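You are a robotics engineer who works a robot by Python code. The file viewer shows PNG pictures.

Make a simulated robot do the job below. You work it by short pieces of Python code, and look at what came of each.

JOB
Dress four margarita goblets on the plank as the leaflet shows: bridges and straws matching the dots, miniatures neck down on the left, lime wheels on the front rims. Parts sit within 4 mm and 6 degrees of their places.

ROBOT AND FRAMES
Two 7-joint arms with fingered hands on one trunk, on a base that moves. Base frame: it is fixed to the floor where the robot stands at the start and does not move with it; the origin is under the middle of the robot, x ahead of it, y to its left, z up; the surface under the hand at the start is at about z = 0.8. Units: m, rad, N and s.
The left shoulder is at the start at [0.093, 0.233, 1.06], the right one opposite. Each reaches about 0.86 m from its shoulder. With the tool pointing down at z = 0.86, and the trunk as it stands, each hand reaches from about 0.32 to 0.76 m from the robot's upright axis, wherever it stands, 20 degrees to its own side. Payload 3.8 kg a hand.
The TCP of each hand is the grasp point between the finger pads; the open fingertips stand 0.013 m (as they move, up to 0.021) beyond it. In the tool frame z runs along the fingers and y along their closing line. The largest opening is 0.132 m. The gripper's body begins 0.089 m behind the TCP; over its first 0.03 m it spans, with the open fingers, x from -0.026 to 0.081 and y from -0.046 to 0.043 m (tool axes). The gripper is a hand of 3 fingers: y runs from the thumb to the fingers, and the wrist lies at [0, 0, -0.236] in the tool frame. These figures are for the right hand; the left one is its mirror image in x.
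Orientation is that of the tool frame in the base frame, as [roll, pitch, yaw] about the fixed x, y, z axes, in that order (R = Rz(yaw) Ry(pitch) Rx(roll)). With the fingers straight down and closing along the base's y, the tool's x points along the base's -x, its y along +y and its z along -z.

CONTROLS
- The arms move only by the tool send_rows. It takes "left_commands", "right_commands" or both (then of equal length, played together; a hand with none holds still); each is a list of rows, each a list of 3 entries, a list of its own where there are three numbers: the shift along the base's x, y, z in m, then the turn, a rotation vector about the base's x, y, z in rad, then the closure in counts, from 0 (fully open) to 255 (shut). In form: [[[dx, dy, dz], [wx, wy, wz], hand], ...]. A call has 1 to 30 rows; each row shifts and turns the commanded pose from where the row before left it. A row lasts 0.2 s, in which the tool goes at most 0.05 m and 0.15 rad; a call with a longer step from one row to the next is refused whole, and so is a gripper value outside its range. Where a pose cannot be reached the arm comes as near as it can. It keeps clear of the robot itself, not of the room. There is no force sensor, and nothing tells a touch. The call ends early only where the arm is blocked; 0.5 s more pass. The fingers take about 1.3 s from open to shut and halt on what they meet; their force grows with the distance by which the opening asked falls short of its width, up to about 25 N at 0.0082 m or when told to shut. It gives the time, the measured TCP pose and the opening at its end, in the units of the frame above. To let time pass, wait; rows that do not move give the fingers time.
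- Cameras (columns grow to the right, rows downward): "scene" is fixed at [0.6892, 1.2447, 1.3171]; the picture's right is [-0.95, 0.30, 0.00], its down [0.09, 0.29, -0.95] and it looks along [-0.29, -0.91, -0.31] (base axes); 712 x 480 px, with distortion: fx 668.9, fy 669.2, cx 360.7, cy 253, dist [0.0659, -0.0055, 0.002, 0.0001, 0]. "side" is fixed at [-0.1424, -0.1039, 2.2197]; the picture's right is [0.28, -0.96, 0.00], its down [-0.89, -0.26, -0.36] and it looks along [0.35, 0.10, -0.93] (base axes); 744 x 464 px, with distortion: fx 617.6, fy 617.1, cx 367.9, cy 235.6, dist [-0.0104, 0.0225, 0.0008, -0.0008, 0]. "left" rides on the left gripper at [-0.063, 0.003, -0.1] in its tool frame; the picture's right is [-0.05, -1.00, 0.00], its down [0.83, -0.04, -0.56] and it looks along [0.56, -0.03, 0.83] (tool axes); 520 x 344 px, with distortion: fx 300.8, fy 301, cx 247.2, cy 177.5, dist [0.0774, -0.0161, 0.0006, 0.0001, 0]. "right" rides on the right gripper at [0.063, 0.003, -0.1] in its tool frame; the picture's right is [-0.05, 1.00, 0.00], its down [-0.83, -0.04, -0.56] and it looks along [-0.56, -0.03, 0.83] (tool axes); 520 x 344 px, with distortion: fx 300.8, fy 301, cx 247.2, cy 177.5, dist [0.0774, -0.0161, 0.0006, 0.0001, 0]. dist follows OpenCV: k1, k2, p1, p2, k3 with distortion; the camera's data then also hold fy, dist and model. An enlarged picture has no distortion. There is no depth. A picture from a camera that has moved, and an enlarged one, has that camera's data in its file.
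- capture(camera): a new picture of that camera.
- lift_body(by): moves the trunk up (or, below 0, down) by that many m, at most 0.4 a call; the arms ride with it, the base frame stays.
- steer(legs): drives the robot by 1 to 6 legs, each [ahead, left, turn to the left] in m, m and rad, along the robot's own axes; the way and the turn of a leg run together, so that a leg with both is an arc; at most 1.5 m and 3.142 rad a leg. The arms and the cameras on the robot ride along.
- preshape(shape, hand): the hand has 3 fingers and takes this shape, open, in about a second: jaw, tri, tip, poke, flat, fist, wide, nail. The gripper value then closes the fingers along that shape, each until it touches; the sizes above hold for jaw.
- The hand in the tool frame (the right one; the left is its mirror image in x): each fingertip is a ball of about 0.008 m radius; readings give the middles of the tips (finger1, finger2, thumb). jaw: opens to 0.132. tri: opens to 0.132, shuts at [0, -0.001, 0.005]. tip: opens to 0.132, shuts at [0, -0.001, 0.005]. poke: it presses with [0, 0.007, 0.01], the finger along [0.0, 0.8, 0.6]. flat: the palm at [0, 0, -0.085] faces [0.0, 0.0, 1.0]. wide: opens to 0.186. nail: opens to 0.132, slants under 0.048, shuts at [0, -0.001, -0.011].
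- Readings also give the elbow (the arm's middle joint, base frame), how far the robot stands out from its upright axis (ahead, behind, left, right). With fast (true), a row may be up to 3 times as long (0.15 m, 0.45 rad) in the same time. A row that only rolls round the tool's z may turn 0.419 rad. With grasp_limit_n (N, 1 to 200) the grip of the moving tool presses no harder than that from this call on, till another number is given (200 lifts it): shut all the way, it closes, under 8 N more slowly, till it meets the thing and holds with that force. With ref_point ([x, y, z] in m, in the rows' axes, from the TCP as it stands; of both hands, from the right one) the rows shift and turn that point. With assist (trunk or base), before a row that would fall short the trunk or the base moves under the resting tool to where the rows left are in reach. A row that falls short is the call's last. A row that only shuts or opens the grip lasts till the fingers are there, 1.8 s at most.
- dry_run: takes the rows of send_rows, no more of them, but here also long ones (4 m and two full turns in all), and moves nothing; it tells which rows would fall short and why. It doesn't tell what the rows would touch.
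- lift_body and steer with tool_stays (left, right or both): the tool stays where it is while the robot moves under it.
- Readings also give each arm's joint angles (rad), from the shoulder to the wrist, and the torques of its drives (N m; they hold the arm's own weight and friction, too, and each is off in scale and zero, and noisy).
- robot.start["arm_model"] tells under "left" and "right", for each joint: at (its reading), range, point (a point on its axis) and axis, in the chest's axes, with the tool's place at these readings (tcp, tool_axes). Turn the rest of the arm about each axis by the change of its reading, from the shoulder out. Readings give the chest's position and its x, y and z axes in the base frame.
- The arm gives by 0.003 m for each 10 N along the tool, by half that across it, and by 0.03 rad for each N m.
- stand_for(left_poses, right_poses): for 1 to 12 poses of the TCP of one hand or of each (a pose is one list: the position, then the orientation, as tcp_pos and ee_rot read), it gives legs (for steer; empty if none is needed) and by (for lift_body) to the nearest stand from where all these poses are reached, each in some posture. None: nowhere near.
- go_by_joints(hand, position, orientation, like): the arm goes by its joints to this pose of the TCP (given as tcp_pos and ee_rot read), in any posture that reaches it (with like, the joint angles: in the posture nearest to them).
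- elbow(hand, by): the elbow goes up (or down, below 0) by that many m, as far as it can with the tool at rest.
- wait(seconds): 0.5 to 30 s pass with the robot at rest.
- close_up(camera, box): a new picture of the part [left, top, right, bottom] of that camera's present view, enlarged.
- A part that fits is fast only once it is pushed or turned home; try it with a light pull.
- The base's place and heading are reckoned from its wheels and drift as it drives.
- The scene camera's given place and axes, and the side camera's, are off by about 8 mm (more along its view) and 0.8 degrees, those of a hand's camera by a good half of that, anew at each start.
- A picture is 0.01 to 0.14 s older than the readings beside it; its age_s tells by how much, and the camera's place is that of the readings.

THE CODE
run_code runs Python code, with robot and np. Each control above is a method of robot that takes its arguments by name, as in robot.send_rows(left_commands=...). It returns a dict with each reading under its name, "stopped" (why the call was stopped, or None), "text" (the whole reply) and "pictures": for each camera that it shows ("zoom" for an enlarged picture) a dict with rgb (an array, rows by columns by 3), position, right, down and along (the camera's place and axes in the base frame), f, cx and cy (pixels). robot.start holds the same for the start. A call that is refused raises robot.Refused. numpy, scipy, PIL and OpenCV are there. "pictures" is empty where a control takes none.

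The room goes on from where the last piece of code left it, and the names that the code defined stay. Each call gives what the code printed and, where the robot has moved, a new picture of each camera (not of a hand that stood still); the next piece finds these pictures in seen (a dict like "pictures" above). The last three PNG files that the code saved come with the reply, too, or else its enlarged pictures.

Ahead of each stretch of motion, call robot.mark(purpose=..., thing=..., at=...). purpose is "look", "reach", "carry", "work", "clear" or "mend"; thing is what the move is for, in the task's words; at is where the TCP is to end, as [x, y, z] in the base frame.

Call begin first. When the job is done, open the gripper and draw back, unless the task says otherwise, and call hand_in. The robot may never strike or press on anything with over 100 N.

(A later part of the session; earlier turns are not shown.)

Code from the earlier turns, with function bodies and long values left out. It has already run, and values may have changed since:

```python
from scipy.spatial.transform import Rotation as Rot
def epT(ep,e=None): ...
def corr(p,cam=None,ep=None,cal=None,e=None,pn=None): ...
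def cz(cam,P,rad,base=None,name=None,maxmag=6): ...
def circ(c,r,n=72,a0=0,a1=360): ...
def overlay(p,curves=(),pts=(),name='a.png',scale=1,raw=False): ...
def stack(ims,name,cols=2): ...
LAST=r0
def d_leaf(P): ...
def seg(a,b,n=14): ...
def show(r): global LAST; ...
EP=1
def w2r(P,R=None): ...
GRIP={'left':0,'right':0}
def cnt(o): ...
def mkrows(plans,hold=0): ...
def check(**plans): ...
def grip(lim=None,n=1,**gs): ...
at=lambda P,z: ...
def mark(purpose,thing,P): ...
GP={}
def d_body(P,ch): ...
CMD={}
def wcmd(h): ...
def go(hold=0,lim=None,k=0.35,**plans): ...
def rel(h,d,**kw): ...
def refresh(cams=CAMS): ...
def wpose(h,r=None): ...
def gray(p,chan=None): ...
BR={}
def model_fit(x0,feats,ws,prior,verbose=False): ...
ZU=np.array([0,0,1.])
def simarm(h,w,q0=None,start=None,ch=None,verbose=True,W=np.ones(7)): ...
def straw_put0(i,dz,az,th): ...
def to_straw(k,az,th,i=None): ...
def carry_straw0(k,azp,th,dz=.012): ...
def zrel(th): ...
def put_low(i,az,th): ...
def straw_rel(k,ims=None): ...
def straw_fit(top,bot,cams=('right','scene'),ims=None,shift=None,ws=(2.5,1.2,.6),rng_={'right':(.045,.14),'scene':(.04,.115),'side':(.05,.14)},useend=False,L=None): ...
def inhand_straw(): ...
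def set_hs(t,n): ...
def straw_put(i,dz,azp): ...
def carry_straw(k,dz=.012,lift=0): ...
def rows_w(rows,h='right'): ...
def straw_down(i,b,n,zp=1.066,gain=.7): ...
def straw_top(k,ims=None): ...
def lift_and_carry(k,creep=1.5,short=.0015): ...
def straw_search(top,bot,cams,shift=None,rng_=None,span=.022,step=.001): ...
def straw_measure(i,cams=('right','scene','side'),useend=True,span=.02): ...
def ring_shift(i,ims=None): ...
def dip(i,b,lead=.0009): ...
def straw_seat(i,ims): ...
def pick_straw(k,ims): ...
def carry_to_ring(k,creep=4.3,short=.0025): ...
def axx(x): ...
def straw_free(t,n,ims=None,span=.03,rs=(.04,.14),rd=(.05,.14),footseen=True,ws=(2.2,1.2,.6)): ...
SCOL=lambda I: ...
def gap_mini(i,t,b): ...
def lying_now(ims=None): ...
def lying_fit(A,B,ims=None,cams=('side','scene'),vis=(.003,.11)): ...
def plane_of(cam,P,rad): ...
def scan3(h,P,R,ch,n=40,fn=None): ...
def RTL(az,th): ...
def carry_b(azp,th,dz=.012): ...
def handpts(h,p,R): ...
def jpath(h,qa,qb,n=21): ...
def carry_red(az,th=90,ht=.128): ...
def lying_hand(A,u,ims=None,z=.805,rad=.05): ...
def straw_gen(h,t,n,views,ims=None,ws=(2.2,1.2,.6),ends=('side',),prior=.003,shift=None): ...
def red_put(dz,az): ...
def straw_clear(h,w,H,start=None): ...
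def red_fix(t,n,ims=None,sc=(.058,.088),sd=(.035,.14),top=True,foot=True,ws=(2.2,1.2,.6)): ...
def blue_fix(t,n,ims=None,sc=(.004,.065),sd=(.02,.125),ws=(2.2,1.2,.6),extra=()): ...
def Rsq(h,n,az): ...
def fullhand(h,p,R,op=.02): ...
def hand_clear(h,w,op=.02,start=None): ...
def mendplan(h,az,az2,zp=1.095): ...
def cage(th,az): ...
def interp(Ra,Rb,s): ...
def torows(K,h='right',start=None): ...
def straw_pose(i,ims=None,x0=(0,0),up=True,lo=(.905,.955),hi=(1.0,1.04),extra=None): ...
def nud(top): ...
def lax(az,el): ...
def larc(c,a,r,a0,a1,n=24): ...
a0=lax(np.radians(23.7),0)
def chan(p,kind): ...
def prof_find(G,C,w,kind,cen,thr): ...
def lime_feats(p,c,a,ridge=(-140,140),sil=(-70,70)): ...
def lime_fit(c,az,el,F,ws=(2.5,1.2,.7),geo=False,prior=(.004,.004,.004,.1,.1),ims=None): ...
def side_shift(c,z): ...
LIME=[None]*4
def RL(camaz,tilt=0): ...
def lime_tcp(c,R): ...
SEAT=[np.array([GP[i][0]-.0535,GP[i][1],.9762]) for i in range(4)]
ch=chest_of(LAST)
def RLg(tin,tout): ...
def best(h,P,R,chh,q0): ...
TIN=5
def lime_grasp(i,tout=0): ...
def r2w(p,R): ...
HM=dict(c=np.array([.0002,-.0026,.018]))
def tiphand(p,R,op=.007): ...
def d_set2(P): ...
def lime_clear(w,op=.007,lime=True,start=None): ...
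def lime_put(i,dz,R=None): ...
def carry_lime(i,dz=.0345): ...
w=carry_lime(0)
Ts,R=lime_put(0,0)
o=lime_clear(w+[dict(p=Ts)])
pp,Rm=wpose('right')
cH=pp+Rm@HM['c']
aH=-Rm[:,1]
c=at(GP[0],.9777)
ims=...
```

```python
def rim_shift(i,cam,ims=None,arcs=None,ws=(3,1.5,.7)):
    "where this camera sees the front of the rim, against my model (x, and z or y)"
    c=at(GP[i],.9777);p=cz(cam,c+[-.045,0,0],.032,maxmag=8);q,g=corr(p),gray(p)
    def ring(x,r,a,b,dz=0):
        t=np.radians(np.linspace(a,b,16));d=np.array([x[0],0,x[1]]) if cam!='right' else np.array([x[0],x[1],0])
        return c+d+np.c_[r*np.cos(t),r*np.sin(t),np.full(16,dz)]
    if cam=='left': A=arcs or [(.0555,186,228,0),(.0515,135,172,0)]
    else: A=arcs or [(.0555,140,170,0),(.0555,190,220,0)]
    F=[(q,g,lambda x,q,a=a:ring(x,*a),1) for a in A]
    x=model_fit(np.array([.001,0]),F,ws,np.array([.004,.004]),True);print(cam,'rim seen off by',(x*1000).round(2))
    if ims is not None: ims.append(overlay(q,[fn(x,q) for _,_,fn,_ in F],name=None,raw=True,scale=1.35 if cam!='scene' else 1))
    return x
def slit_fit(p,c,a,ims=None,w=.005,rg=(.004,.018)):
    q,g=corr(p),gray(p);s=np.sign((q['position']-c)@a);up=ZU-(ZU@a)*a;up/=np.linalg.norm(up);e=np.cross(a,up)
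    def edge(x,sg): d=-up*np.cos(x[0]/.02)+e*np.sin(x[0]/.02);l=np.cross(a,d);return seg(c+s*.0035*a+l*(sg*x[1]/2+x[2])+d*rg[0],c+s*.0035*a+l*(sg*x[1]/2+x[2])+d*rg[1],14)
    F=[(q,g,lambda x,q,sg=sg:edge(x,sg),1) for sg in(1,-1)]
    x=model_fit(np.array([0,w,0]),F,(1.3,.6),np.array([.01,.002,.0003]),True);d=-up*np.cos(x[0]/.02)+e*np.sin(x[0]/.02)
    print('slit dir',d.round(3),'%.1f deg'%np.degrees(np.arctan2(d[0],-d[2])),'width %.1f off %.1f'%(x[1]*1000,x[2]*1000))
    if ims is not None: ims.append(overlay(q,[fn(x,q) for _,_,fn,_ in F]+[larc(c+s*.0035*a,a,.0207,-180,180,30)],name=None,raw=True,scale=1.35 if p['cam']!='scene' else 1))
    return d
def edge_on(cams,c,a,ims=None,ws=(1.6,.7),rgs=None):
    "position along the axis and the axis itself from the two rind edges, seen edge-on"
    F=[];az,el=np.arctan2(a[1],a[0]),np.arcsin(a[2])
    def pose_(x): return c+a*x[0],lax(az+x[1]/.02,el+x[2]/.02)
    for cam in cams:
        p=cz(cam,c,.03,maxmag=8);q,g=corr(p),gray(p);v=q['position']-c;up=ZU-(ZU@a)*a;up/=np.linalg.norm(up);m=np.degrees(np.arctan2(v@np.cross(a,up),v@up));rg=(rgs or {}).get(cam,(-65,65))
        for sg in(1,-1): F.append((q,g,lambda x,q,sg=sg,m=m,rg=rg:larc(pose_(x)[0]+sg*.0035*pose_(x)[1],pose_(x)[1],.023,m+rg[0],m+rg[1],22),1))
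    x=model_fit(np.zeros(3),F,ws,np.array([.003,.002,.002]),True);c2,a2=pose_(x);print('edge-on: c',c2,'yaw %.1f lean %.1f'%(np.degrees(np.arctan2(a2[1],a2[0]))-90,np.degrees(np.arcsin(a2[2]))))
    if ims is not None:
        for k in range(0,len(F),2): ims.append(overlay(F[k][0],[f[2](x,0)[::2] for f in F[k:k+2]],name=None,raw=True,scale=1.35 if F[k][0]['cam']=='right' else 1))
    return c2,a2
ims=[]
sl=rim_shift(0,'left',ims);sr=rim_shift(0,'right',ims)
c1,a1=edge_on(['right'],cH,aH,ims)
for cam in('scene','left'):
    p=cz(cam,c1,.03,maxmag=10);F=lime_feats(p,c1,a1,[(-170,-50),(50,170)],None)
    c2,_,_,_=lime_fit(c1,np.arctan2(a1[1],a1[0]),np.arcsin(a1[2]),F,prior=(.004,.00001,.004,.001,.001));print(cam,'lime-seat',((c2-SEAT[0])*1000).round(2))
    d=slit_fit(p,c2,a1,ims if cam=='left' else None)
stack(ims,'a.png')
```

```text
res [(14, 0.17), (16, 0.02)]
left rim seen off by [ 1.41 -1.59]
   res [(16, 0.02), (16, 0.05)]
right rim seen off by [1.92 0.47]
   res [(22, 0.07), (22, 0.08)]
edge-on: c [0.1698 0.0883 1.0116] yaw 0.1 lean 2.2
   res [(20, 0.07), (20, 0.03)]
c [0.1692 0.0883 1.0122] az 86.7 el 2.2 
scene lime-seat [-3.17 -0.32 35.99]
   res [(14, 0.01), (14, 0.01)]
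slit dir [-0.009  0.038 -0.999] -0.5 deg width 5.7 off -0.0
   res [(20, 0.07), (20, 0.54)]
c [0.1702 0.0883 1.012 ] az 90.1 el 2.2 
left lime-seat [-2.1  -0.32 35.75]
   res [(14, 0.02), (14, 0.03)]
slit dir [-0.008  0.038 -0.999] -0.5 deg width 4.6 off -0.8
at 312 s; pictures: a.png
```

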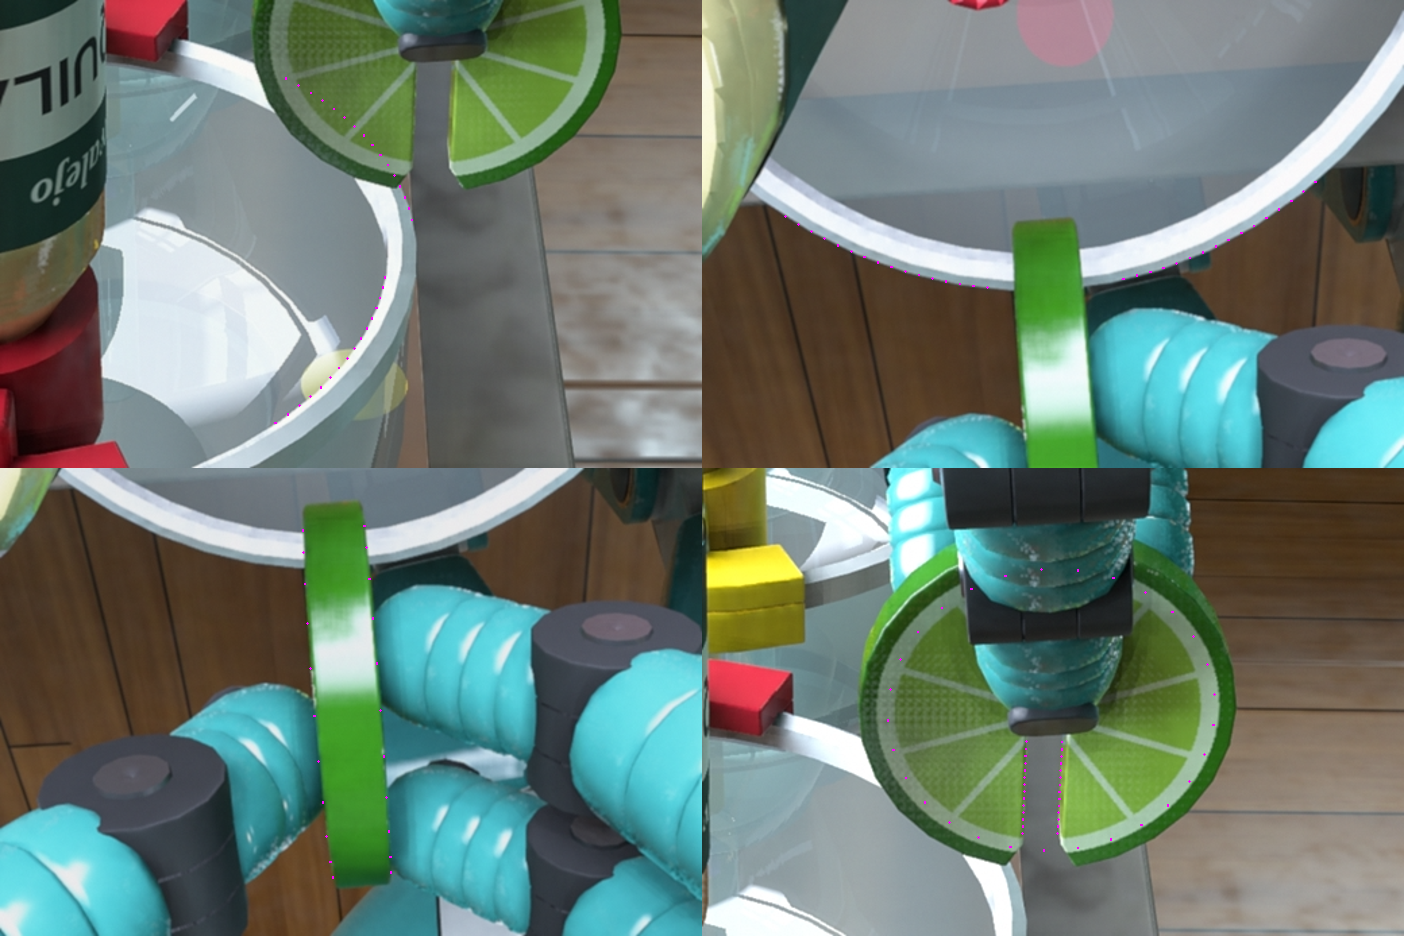

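```python
def lime_settle(i,c,a,d,dz_end,v=.007):
    "c,a,d: centre, axis and slit direction now"
    d=d-(d@a)*a;d/=np.linalg.norm(d);a=a*np.sign(a[1])
    M=np.c_[[0,1,0],[0,0,-1],np.cross([0,1,0],[0,0,-1])]@np.c_[a,d,np.cross(a,d)].T
    pp,Rm=wpose('right');pc,Rc=wcmd('right');T=pc+(SEAT[i]+M@(pp-c)-pp);h=c[2]-SEAT[i][2]
    print('turn',np.degrees(Rot.from_matrix(M).as_rotvec()).round(1),'shift',((SEAT[i]-c)*1000).round(1))
    return [dict(p=T+[0,0,max(.0275,h-.007)],R=M@Rc,v=.005,b=0),dict(p=T+[0,0,dz_end],v=v)]
c=np.array([SEAT[0][0]-.0031,c1[1],1.012]);pp,Rm=wpose('right');HM['c']=Rm.T@(c-pp);HM['a']=Rm.T@a1;print(HM)
w=lime_settle(0,c,a1,d,.013)
go(right=w,k=0);refresh()
def lime_views(i,c,name='a.png'):
    g=at(GP[i],.9777)
    stack([overlay(cz('left',c,.032),[],name=None,scale=1.35),overlay(cz('scene',c,.032,maxmag=10),[circ(g,.0555,40)],name=None),overlay(cz('right',c,.04),[],name=None,scale=1.35),overlay(cz('side',c+[.03,0,0],.045,maxmag=8),[circ(g,.0555,60)],name=None)],name)
lime_views(0,SEAT[0]+[0,0,.01])
```

```text
{'c': array([-0.0004, -0.0028,  0.0176]), 'a': array([-0.0101, -0.9993, -0.037 ])}
turn [-2.2 -0.4 -0.1] shift [  3.1   0.3 -35.8]
stopped None t 313.0 base [-0.0842, -0.0393, 0.109] chest [-0.0752, -0.0389, 1.1542] 15.4
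left [0.1838, 0.2441, 1.111] [2.183, 1.569, 0.572] open 0.0596 q [1.068, 1.969, -1.234, 2.025, 0.262, 1.408, 2.611] el [-0.0675, 0.512, 1.2564]
right [0.1728, 0.0865, 1.0054] [3.106, 0.078, -0.009] open 0.0028 q [2.295, 0.436, -1.494, 1.873, -1.077, 1.286, 0.367] el [0.2729, -0.1844, 1.3154]
  err right [-0.2  0.3 -0.6] [ 0.12 -0.17  0.05] n 5
at 313 s; pictures: scene, right, side, a.png
```

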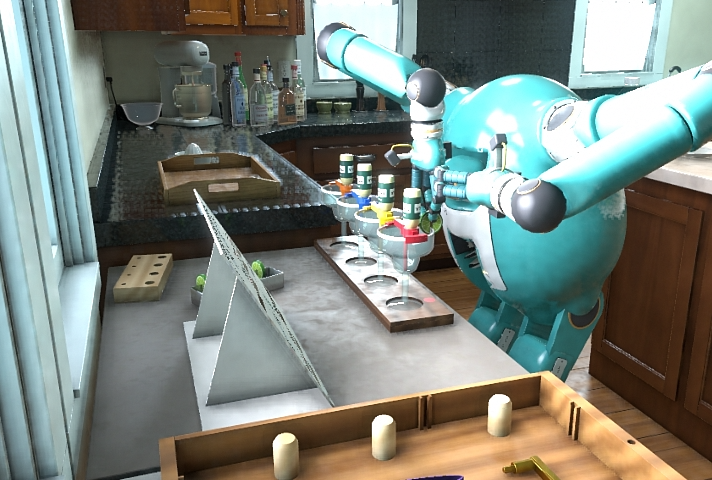

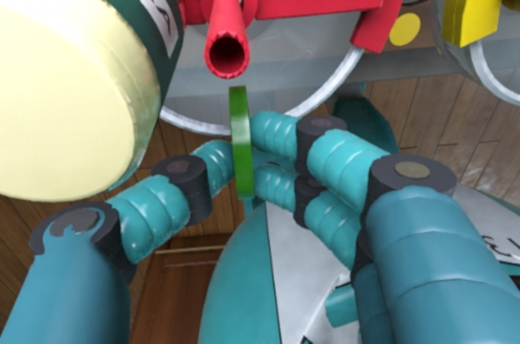

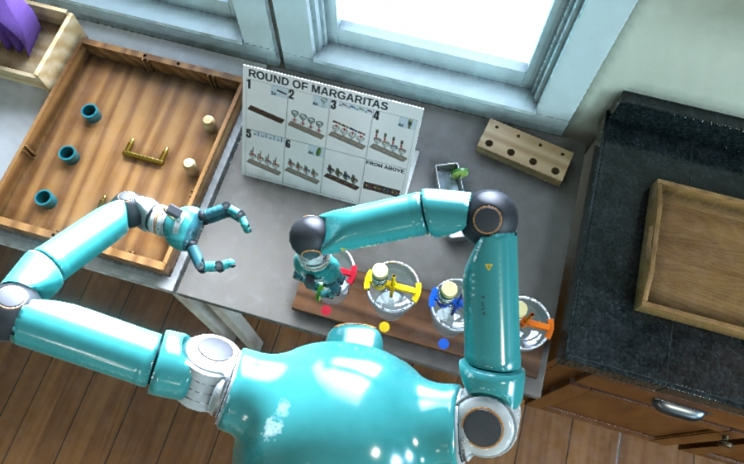

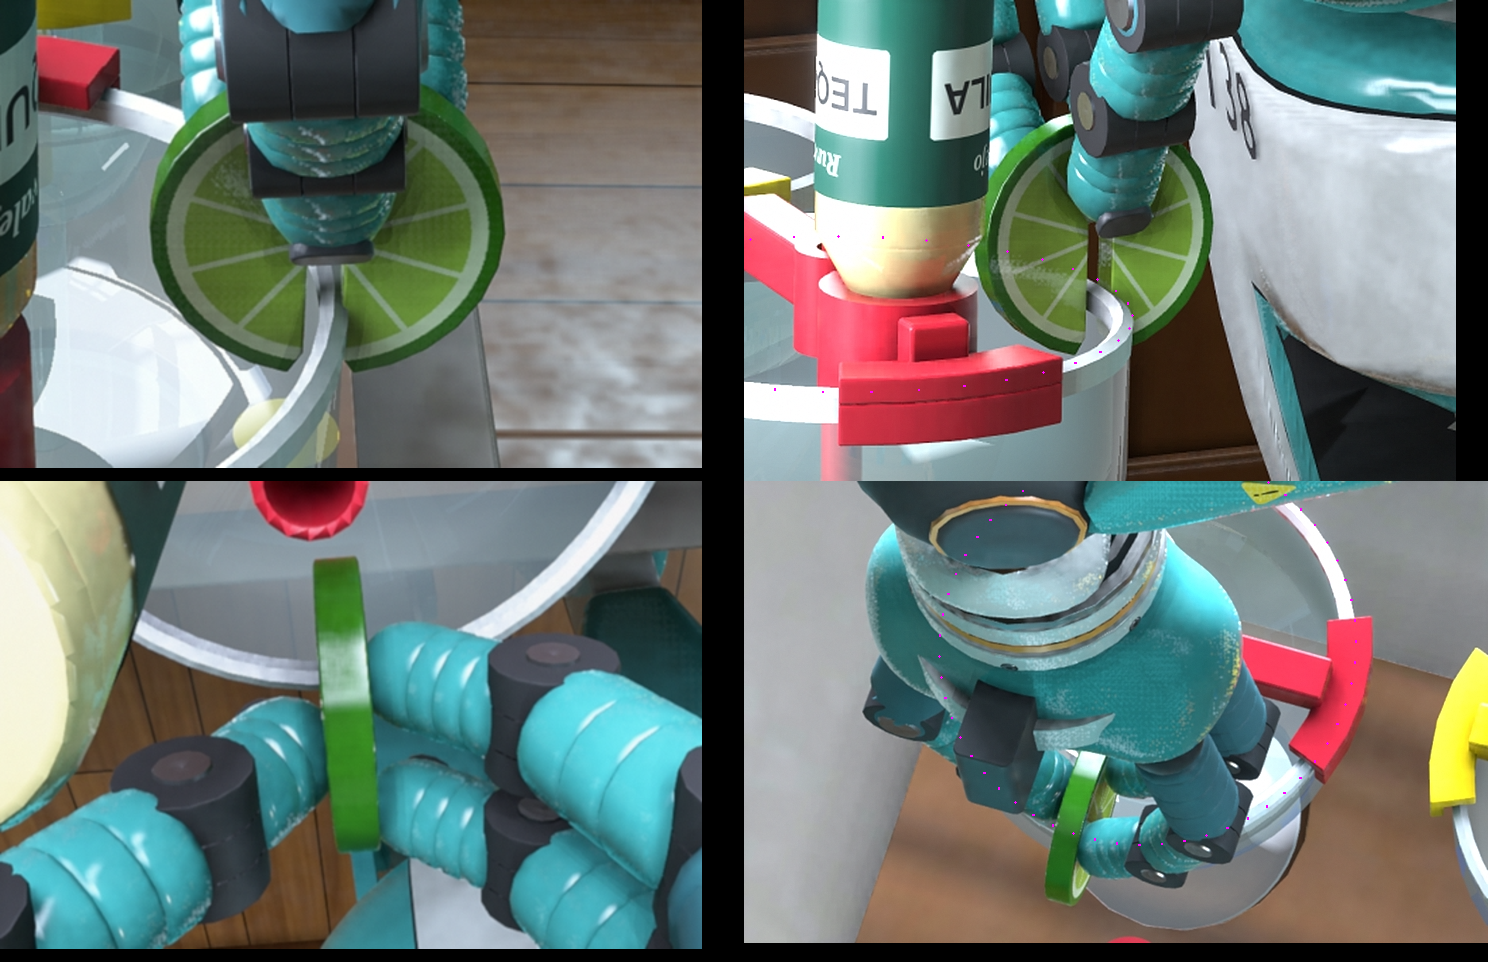

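```python
rows_w([[-.0005,0,-.004],[0,0,-.005],[0,0,-.0033]]);refresh()
lime_views(0,SEAT[0]);pp,Rm=wpose('right');print((pp+Rm@HM['c']-SEAT[0])*1000)
```

```text
stopped None t 313.8 base [-0.0842, -0.0393, 0.109] chest [-0.0752, -0.0388, 1.1542] 15.4
left [0.1838, 0.2441, 1.1109] [2.176, 1.568, 0.565] open 0.0596 q [1.068, 1.969, -1.234, 2.025, 0.262, 1.408, 2.611] el [-0.0675, 0.512, 1.2564]
right [0.173, 0.0864, 0.992] [3.106, 0.078, -0.009] open 0.0028 q [2.279, 0.424, -1.511, 1.878, -1.101, 1.267, 0.377] el [0.2745, -0.1794, 1.3076]
[ 1.3624  0.9884 -1.0272]
at 314 s; pictures: scene, right, side, a.png
```

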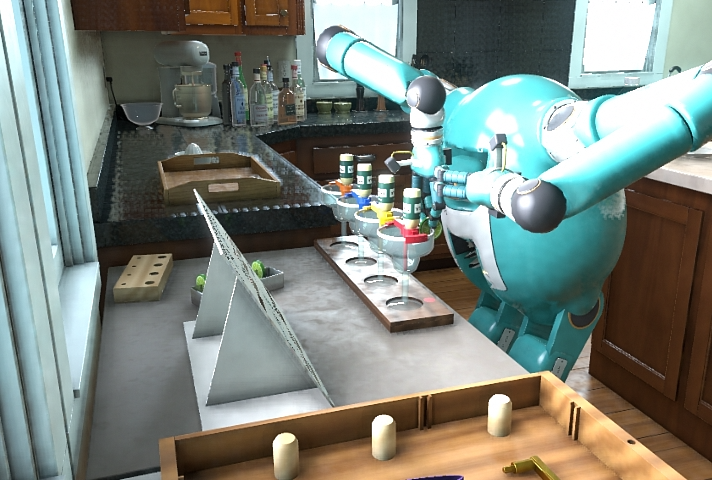

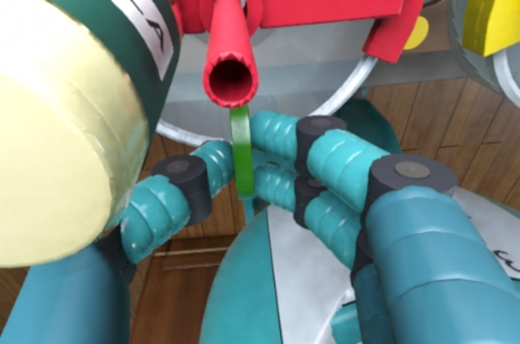

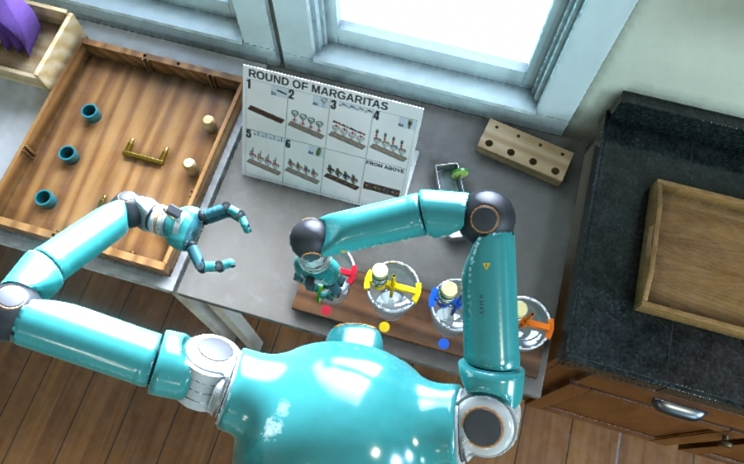

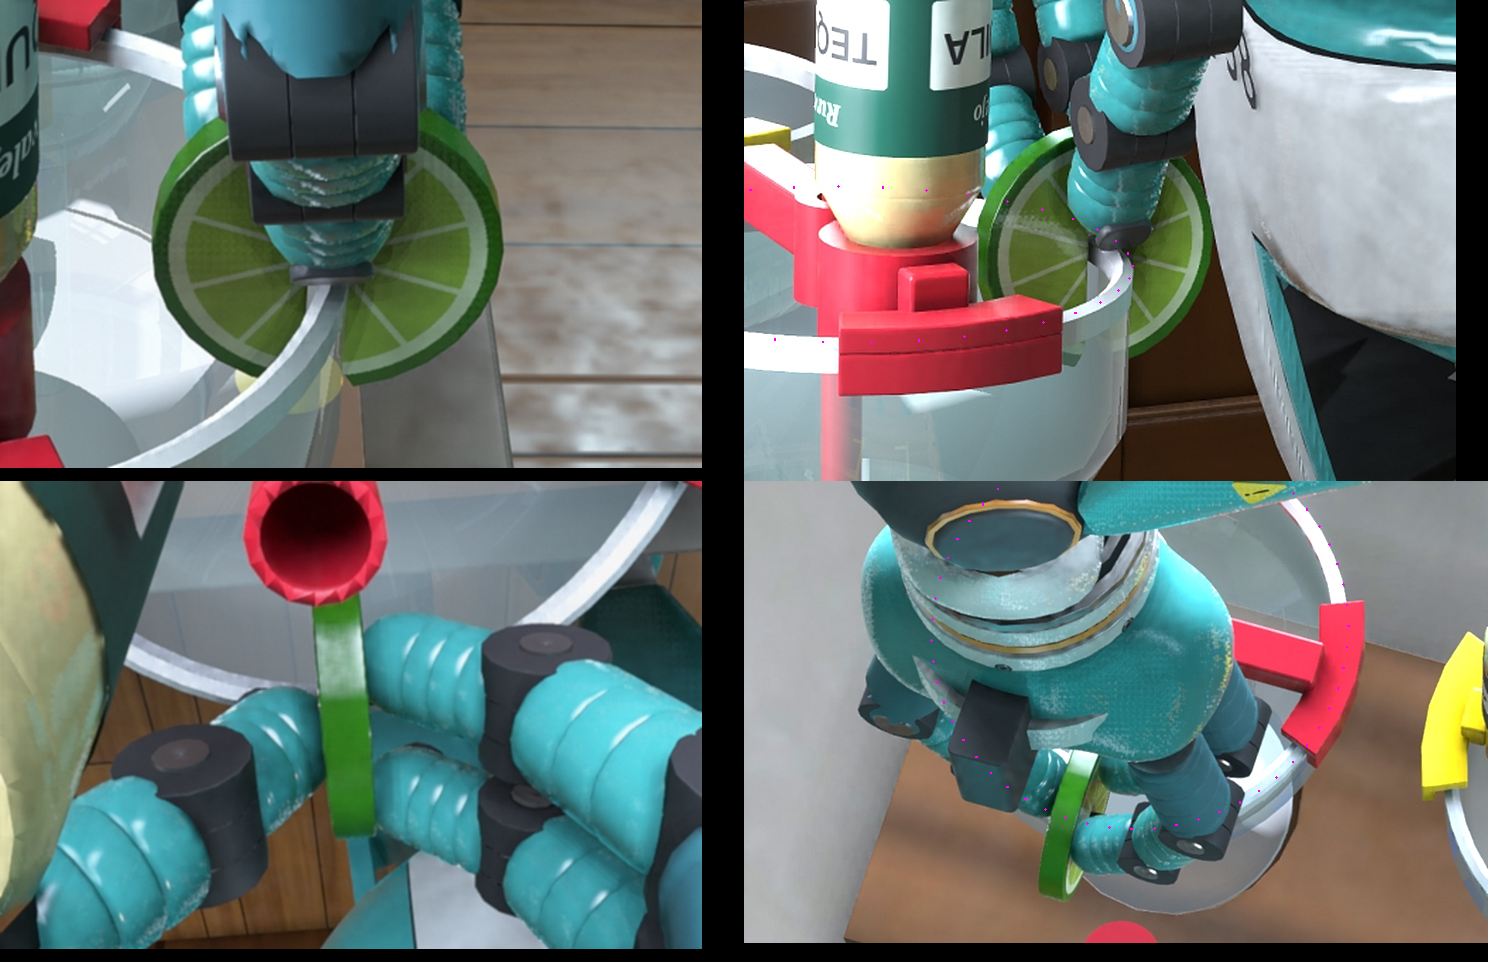

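```python
mark('clear','lime wheel',[.173,.087,1.10])
grip(right=cnt(.019));refresh();lime_views(0,SEAT[0])
def to_lime(k,tout,hover=.03):
    G,RG=lime_grasp(k,tout);p0,R0=wcmd('right')
    return [dict(p=p0+[-.002,0,.03],v=.018,b=.01),dict(p=[p0[0]-.003,p0[1],1.10],b=.03),dict(p=[.26,p0[1]-.005,1.105],b=.04),dict(p=[.40,(G[1]+p0[1])/2-.02,1.05],R=interp(R0,RG,.6),b=.08),dict(p=G-RG[:,2]*.06*[1,1,1]*0+[0,0,.055]+np.r_[-RG[:2,2]*.045,0],R=RG,b=.025),dict(p=G,v=.015)]
w=to_lime(0,10)
simarm('right',w);o=lime_clear(w,.019,False);check(right=w)
G,RG=lime_grasp(0,10);P,r_=tiphand(G,RG,.022)
print(((P[:12]-LIME[0])@np.c_[a0,np.cross(ZU,a0),ZU]*1000).round(1))
```

```text
stopped None t 315.0 base [-0.0842, -0.0393, 0.109] chest [-0.0752, -0.0388, 1.1542] 15.4
left [0.1838, 0.2441, 1.111] [2.153, 1.569, 0.541] open 0.0596 q [1.068, 1.969, -1.234, 2.025, 0.262, 1.408, 2.611] el [-0.0675, 0.512, 1.2564]
right [0.1731, 0.0866, 0.9921] [3.106, 0.078, -0.009] open 0.0176 q [2.279, 0.424, -1.511, 1.876, -1.101, 1.267, 0.375] el [0.2757, -0.1825, 1.3111]
right [[0.0127, 0.0174, 0.0063], [-0.0114, 0.0173, 0.0062], [0.0003, -0.0184, 0.0033]]
 rows 24 maxerr 0.0000 max q4 1.87 min margins [0.59 0.83 0.88 0.64 1.63 0.46 2.62] clear set 0.049 leaf 0.120
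  elbow z [1.31 1.33 1.35 1.33 1.33 1.31 1.3  1.27 1.24 1.21 1.19 1.17] end q [ 1.76  0.7  -1.69  0.89 -1.22  1.08  0.18] el [ 0.316 -0.311  1.163]
 hand-set 0.015 lime-set 1.000 leaf 0.050 body 0.051 rows 24
24 rows: every row is in reach
[[-19.2  12.   10.4]
 [-35.3  10.3  26.7]
 [-58.5   7.8  52. ]
 [-48.6   4.2  96.2]
 [-18.9 -11.9   8.3]
 [-35.  -13.6  24.7]
 [-58.1 -16.1  49.9]
 [-48.2 -19.7  94.2]
 [ 18.2  -0.1  16.9]
 [ 27.9  -1.6  36.8]
 [ 43.   -4.2  68.8]
 [ 18.6  -7.8 107. ]]
at 315 s; pictures: scene, right, side, a.png
```

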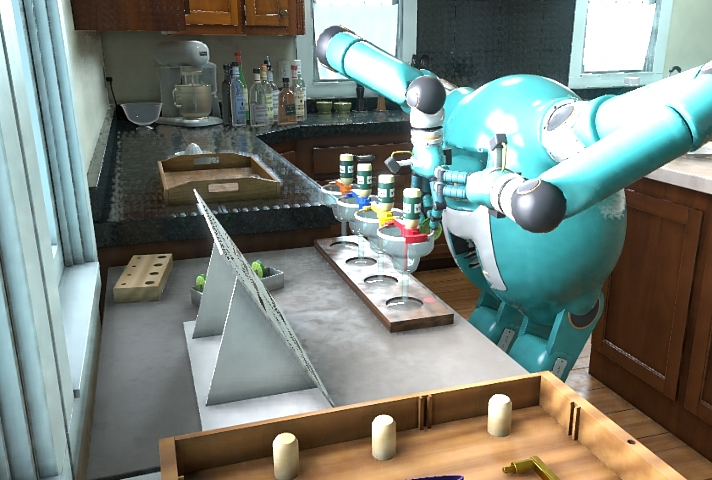

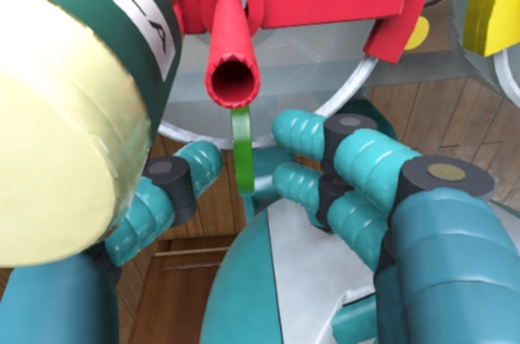

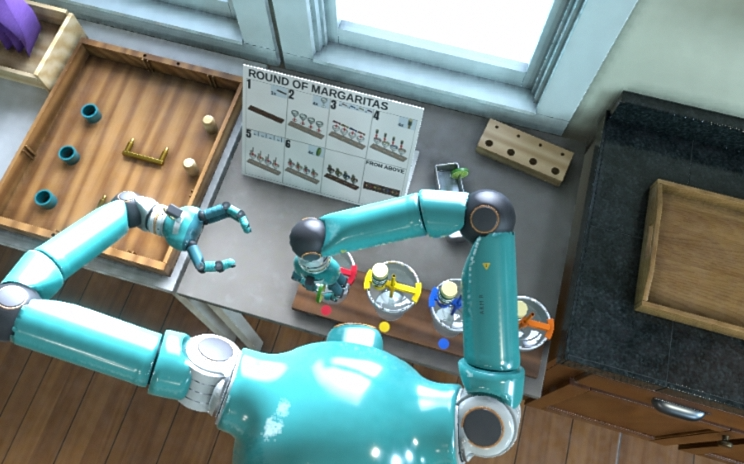

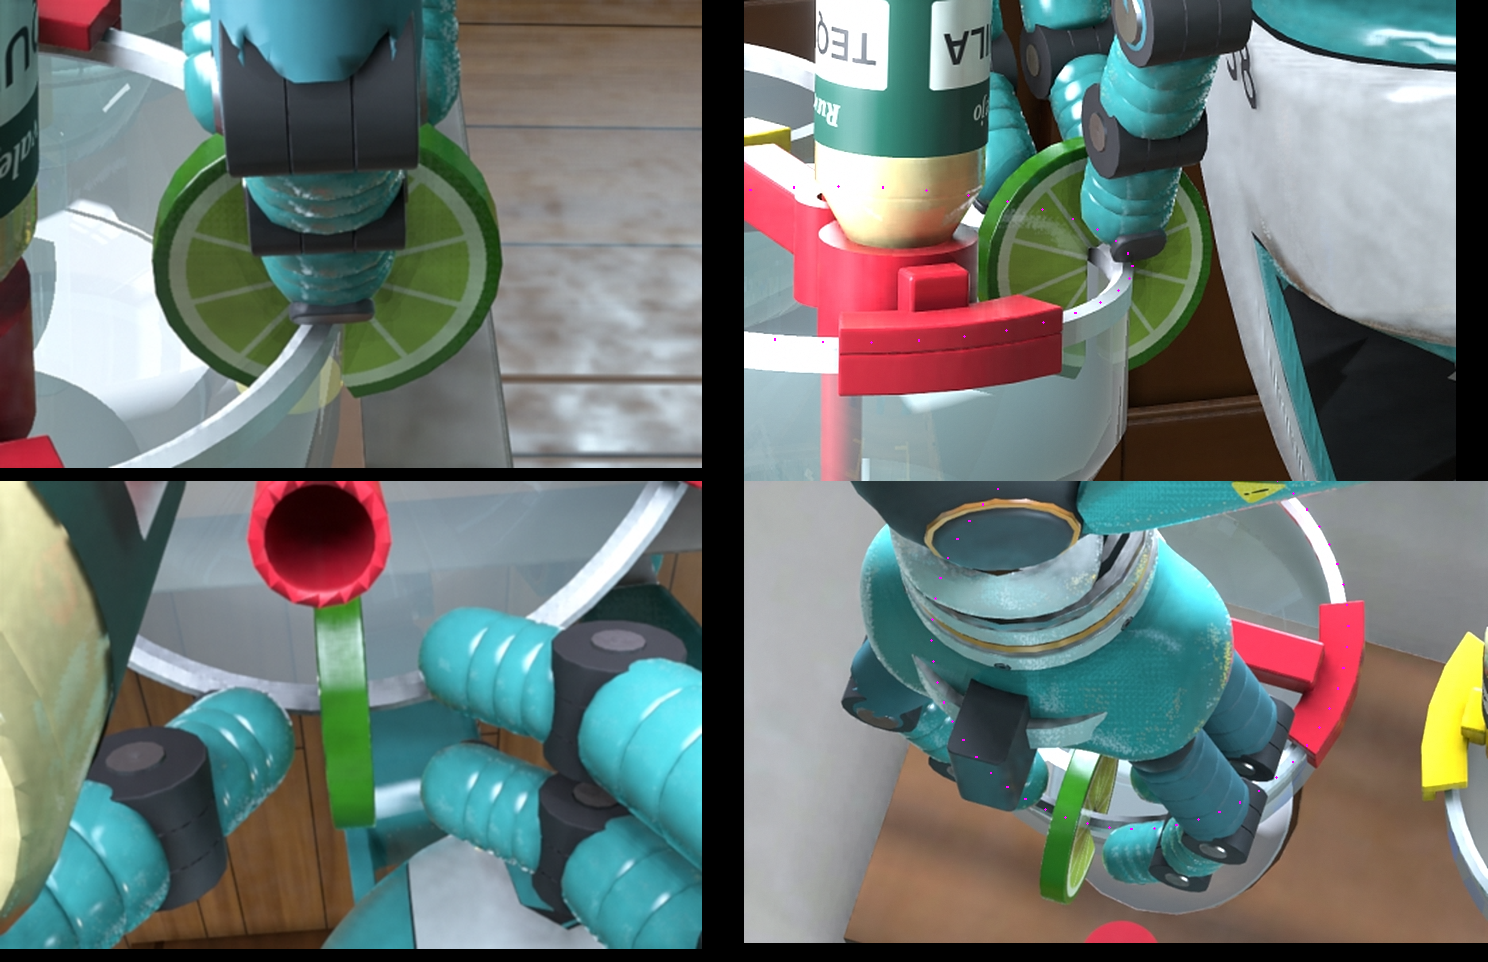

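```python
def lime_grasp(i,tout=0):
    R=RLg(TIN,tout);return lime_tcp(LIME[i],R)+.002*R[:,1]-a0*.010*np.sin(np.radians(tout)),R
w=to_lime(0,10);mark('reach','lime wheel',w[-1]['p'])
go(right=w);refresh()
def lime_at_grasp(k):
    pp,Rm=wpose('right');print('centre in hand',(Rm.T@(LIME[k]-pp)*1000).round(1),(Rm.T@a0).round(3),LAST['right_fingertips'])
    return overlay(cz('right',LIME[k],.045),[larc(LIME[k]+s*.0035*a0,a0,.023,-100,100) for s in(1,-1)],name=None,scale=1.35)
ims=[lime_at_grasp(0)]
def lime_check(i,ims=None,cams=('side',)):
    c=SEAT[i]-[0,0,.003];a=np.array([0,1.,0])
    c,a=edge_on(list(cams),c,a,ims,ws=(3,1.6,.7),rgs={'side':(-60,60)})
    p=cz('left',c,.03,maxmag=10);F=lime_feats(p,c,a,[(-140,140)],None)
    c2,_,_,_=lime_fit(c,np.arctan2(a[1],a[0]),np.arcsin(a[2]),F,prior=(.004,.00001,.004,.001,.001))
    print('lime-seat',((c-SEAT[i])*1000).round(1),((c2-SEAT[i])*1000).round(1))
    if ims is not None: ims.append(overlay(p,[larc(c2+.0035*a,a,.0207,-180,180,40)],name=None,scale=1.35))
lime_check(0,ims);ims.append(cz('scene',SEAT[0],.032,maxmag=10));stack(ims,'a.png')
```

```text
stopped None t 320.6 base [-0.0842, -0.0393, 0.109] chest [-0.075, -0.0387, 1.1537] 15.5
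left [0.182, 0.245, 1.1106] [2.189, 1.569, 0.576] open 0.0596 q [1.07, 1.97, -1.234, 2.026, 0.264, 1.41, 2.611] el [-0.0675, 0.512, 1.2564]
right [0.5918, -0.1314, 0.852] [-2.968, 0.08, -1.145] open 0.0179 q [1.766, 0.71, -1.693, 0.916, -1.229, 1.077, 0.201] el [0.3165, -0.3145, 1.1638]
  err right [-0.8  1.9  0.6] [-0.35 -0.06  0.06] n 24
centre in hand [ 3.  -0.3 18. ] [ 0.016 -0.985  0.173] [[0.0127, 0.0174, 0.0063], [-0.0114, 0.0173, 0.0062], [0.0003, -0.0184, 0.0033]]
   res [(22, 0.06), (22, 0.12)]
edge-on: c [0.1723 0.0893 0.9732] yaw 1.5 lean 0.5
   res [(45, 0.09)]
c [0.1738 0.0893 0.9727] az 91.5 el 0.5 
lime-seat [ 0.   0.7 -3. ] [ 1.5  0.7 -3.5]
at 321 s; pictures: scene, right, side, a.png
```

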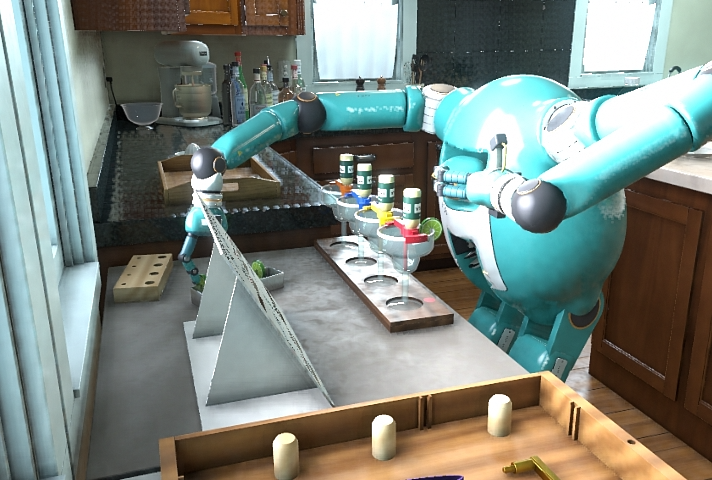

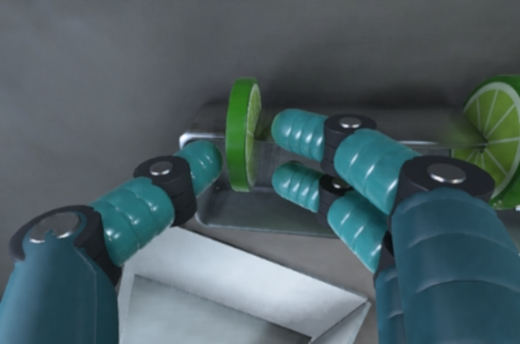

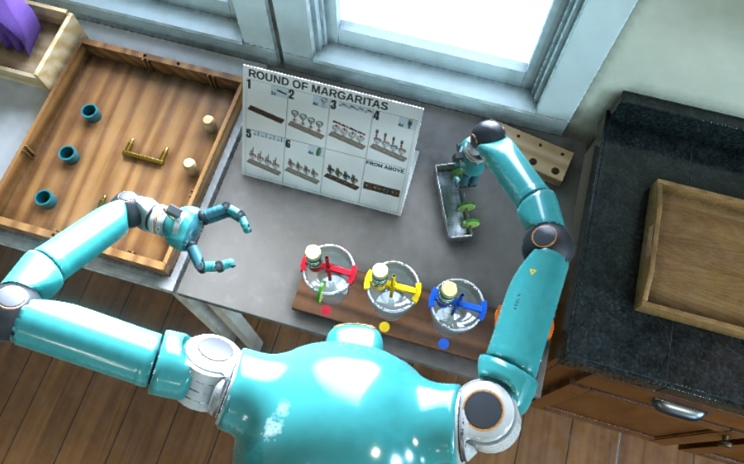

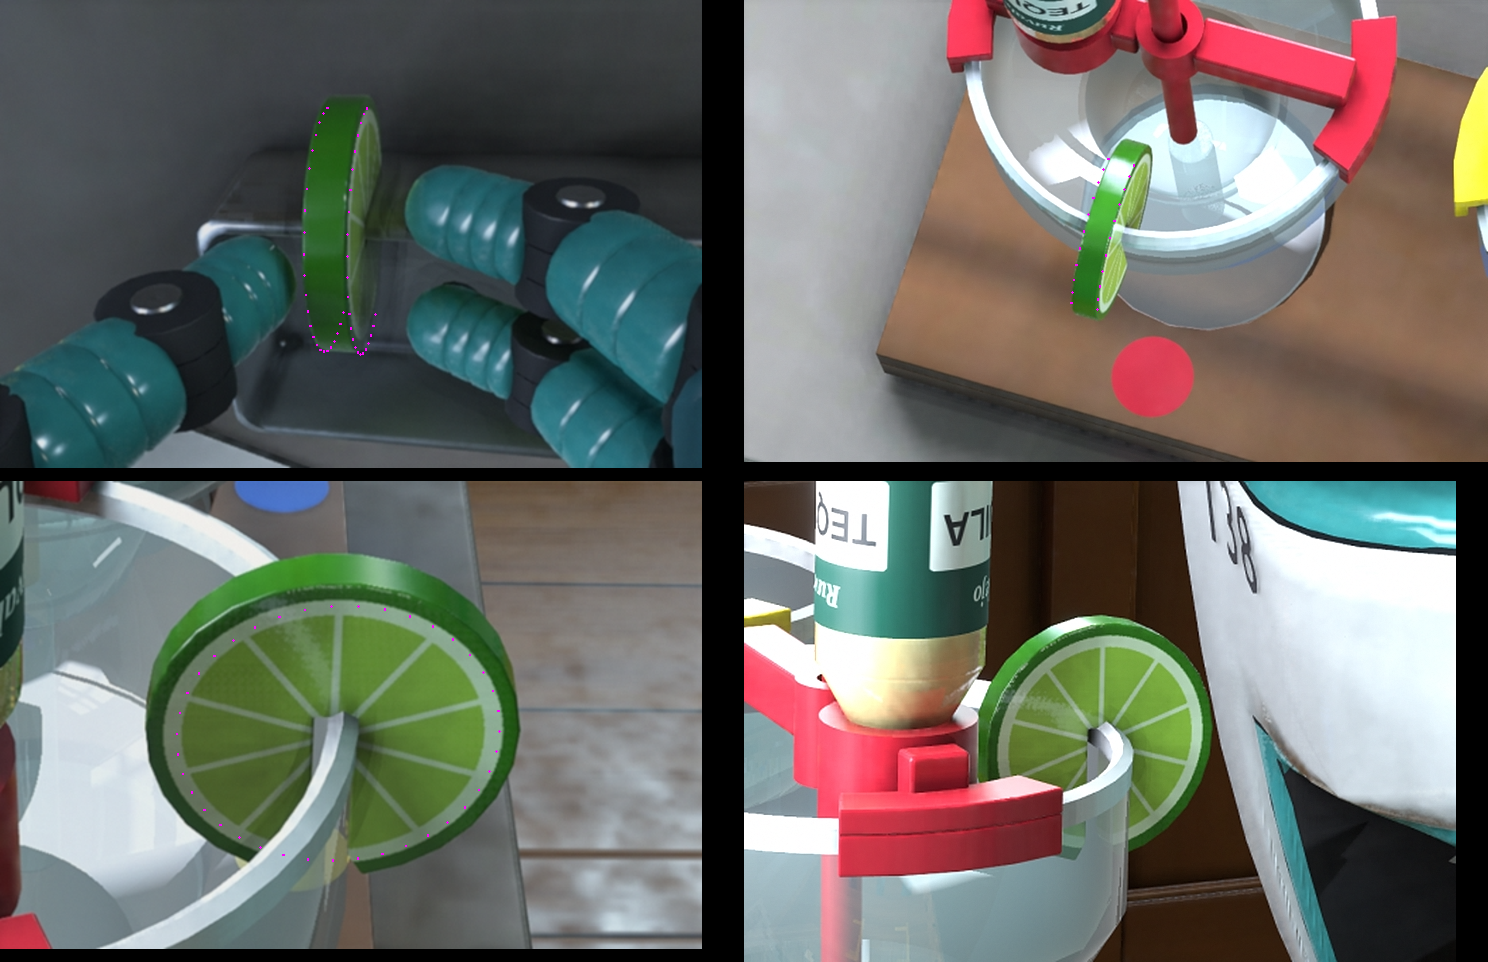

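```python
REC=[.0872,-.0528,-.1928,-.3329]
for i in(1,2,3): SEAT[i][1]=(GP[i][1]+REC[i])/2
def pick_lime(k,i,dx=0):
    pp,Rm=wpose('right');dd=Rm[:,0]*dx;Rz_,_=epT(EP);rows=[[[0,0,0],[0,0,0],255]]
    if abs(dx)>.0008: rows=[[list(map(float,Rz_.T@dd)),[0,0,0],cnt(.014)]]+rows;p,R=wcmd('right');CMD['right']=w2r(p+dd,R)
    r=robot.send_rows(right_commands=rows,grasp_limit_n=4);GRIP['right']=255;show(r)
    mark('carry','lime wheel to the %s goblet\'s front rim'%['red','yellow','blue','orange'][i],lime_tcp(SEAT[i],RL(0,TIN)))
    go(k=0,right=[rel('right',[0,0,.034],v=.009)]);refresh()
    pp,Rm=wpose('right');print(LAST['right_fingertips'],LAST['right_opening'])
def lime_inhand(ims,c0=(0,-.0027,.018)):
    pp,Rm=wpose('right');c=pp+Rm@np.array(c0);a=-Rm[:,1]
    c,a=edge_on(['right'],c,a,ims,ws=(2.5,1.4,.7));print('in hand',(Rm.T@(c-pp)*1000).round(1),(Rm.T@a).round(3));return c,a
pick_lime(0,1,.0015)
ims=[];c,a=lime_inhand(ims,(.0015,-.0027,.018))
ims.append(overlay(cz('side',c-[.04,0,.02],.07),[larc(LIME[k]-.0035*a0,a0,.0207,-140,140) for k in(2,3)],name=None));ims.append(overlay(cz('scene',c,.04),[larc(c+.0035*a,a,.0207,-180,180)],name=None));stack(ims,'a.png')
```

```text
stopped None t 321.9 base [-0.0842, -0.0393, 0.109] chest [-0.0745, -0.0388, 1.1524] 15.5
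left [0.1822, 0.2449, 1.111] [2.22, 1.571, 0.608] open 0.0596 q [1.07, 1.972, -1.232, 2.026, 0.264, 1.41, 2.611] el [-0.0654, 0.5099, 1.255]
right [0.594, -0.133, 0.851] [-2.968, 0.08, -1.145] open 0.0044 q [1.766, 0.712, -1.691, 0.913, -1.227, 1.079, 0.195] el [0.3156, -0.3157, 1.1667]
stopped None t 323.3 base [-0.0842, -0.0393, 0.109] chest [-0.0746, -0.0388, 1.1524] 15.5
left [0.1821, 0.2449, 1.111] [2.176, 1.568, 0.568] open 0.0596 q [1.07, 1.972, -1.232, 2.026, 0.264, 1.41, 2.611] el [-0.0654, 0.5099, 1.255]
right [0.5933, -0.1337, 0.8834] [-2.966, 0.08, -1.145] open 0.0038 q [1.815, 0.749, -1.681, 0.949, -1.222, 1.124, 0.211] el [0.3145, -0.3191, 1.1846]
  err right [ 0.3  0.3 -2.1] [-0.18 -0.14  0.03] n 5
[[0.0121, 0.0096, 0.0047], [-0.0125, 0.0099, 0.0057], [-0.0004, -0.0109, 0.0034]] 0.0038
   res [(17, 0.16), (5, 0.34)]
edge-on: c [ 0.6012 -0.1303  0.8663] yaw -57.6 lean 11.6
in hand [ 1.5 -1.8 18. ] [-0.148 -0.989 -0.017]
at 323 s; pictures: scene, right, side, a.png
```

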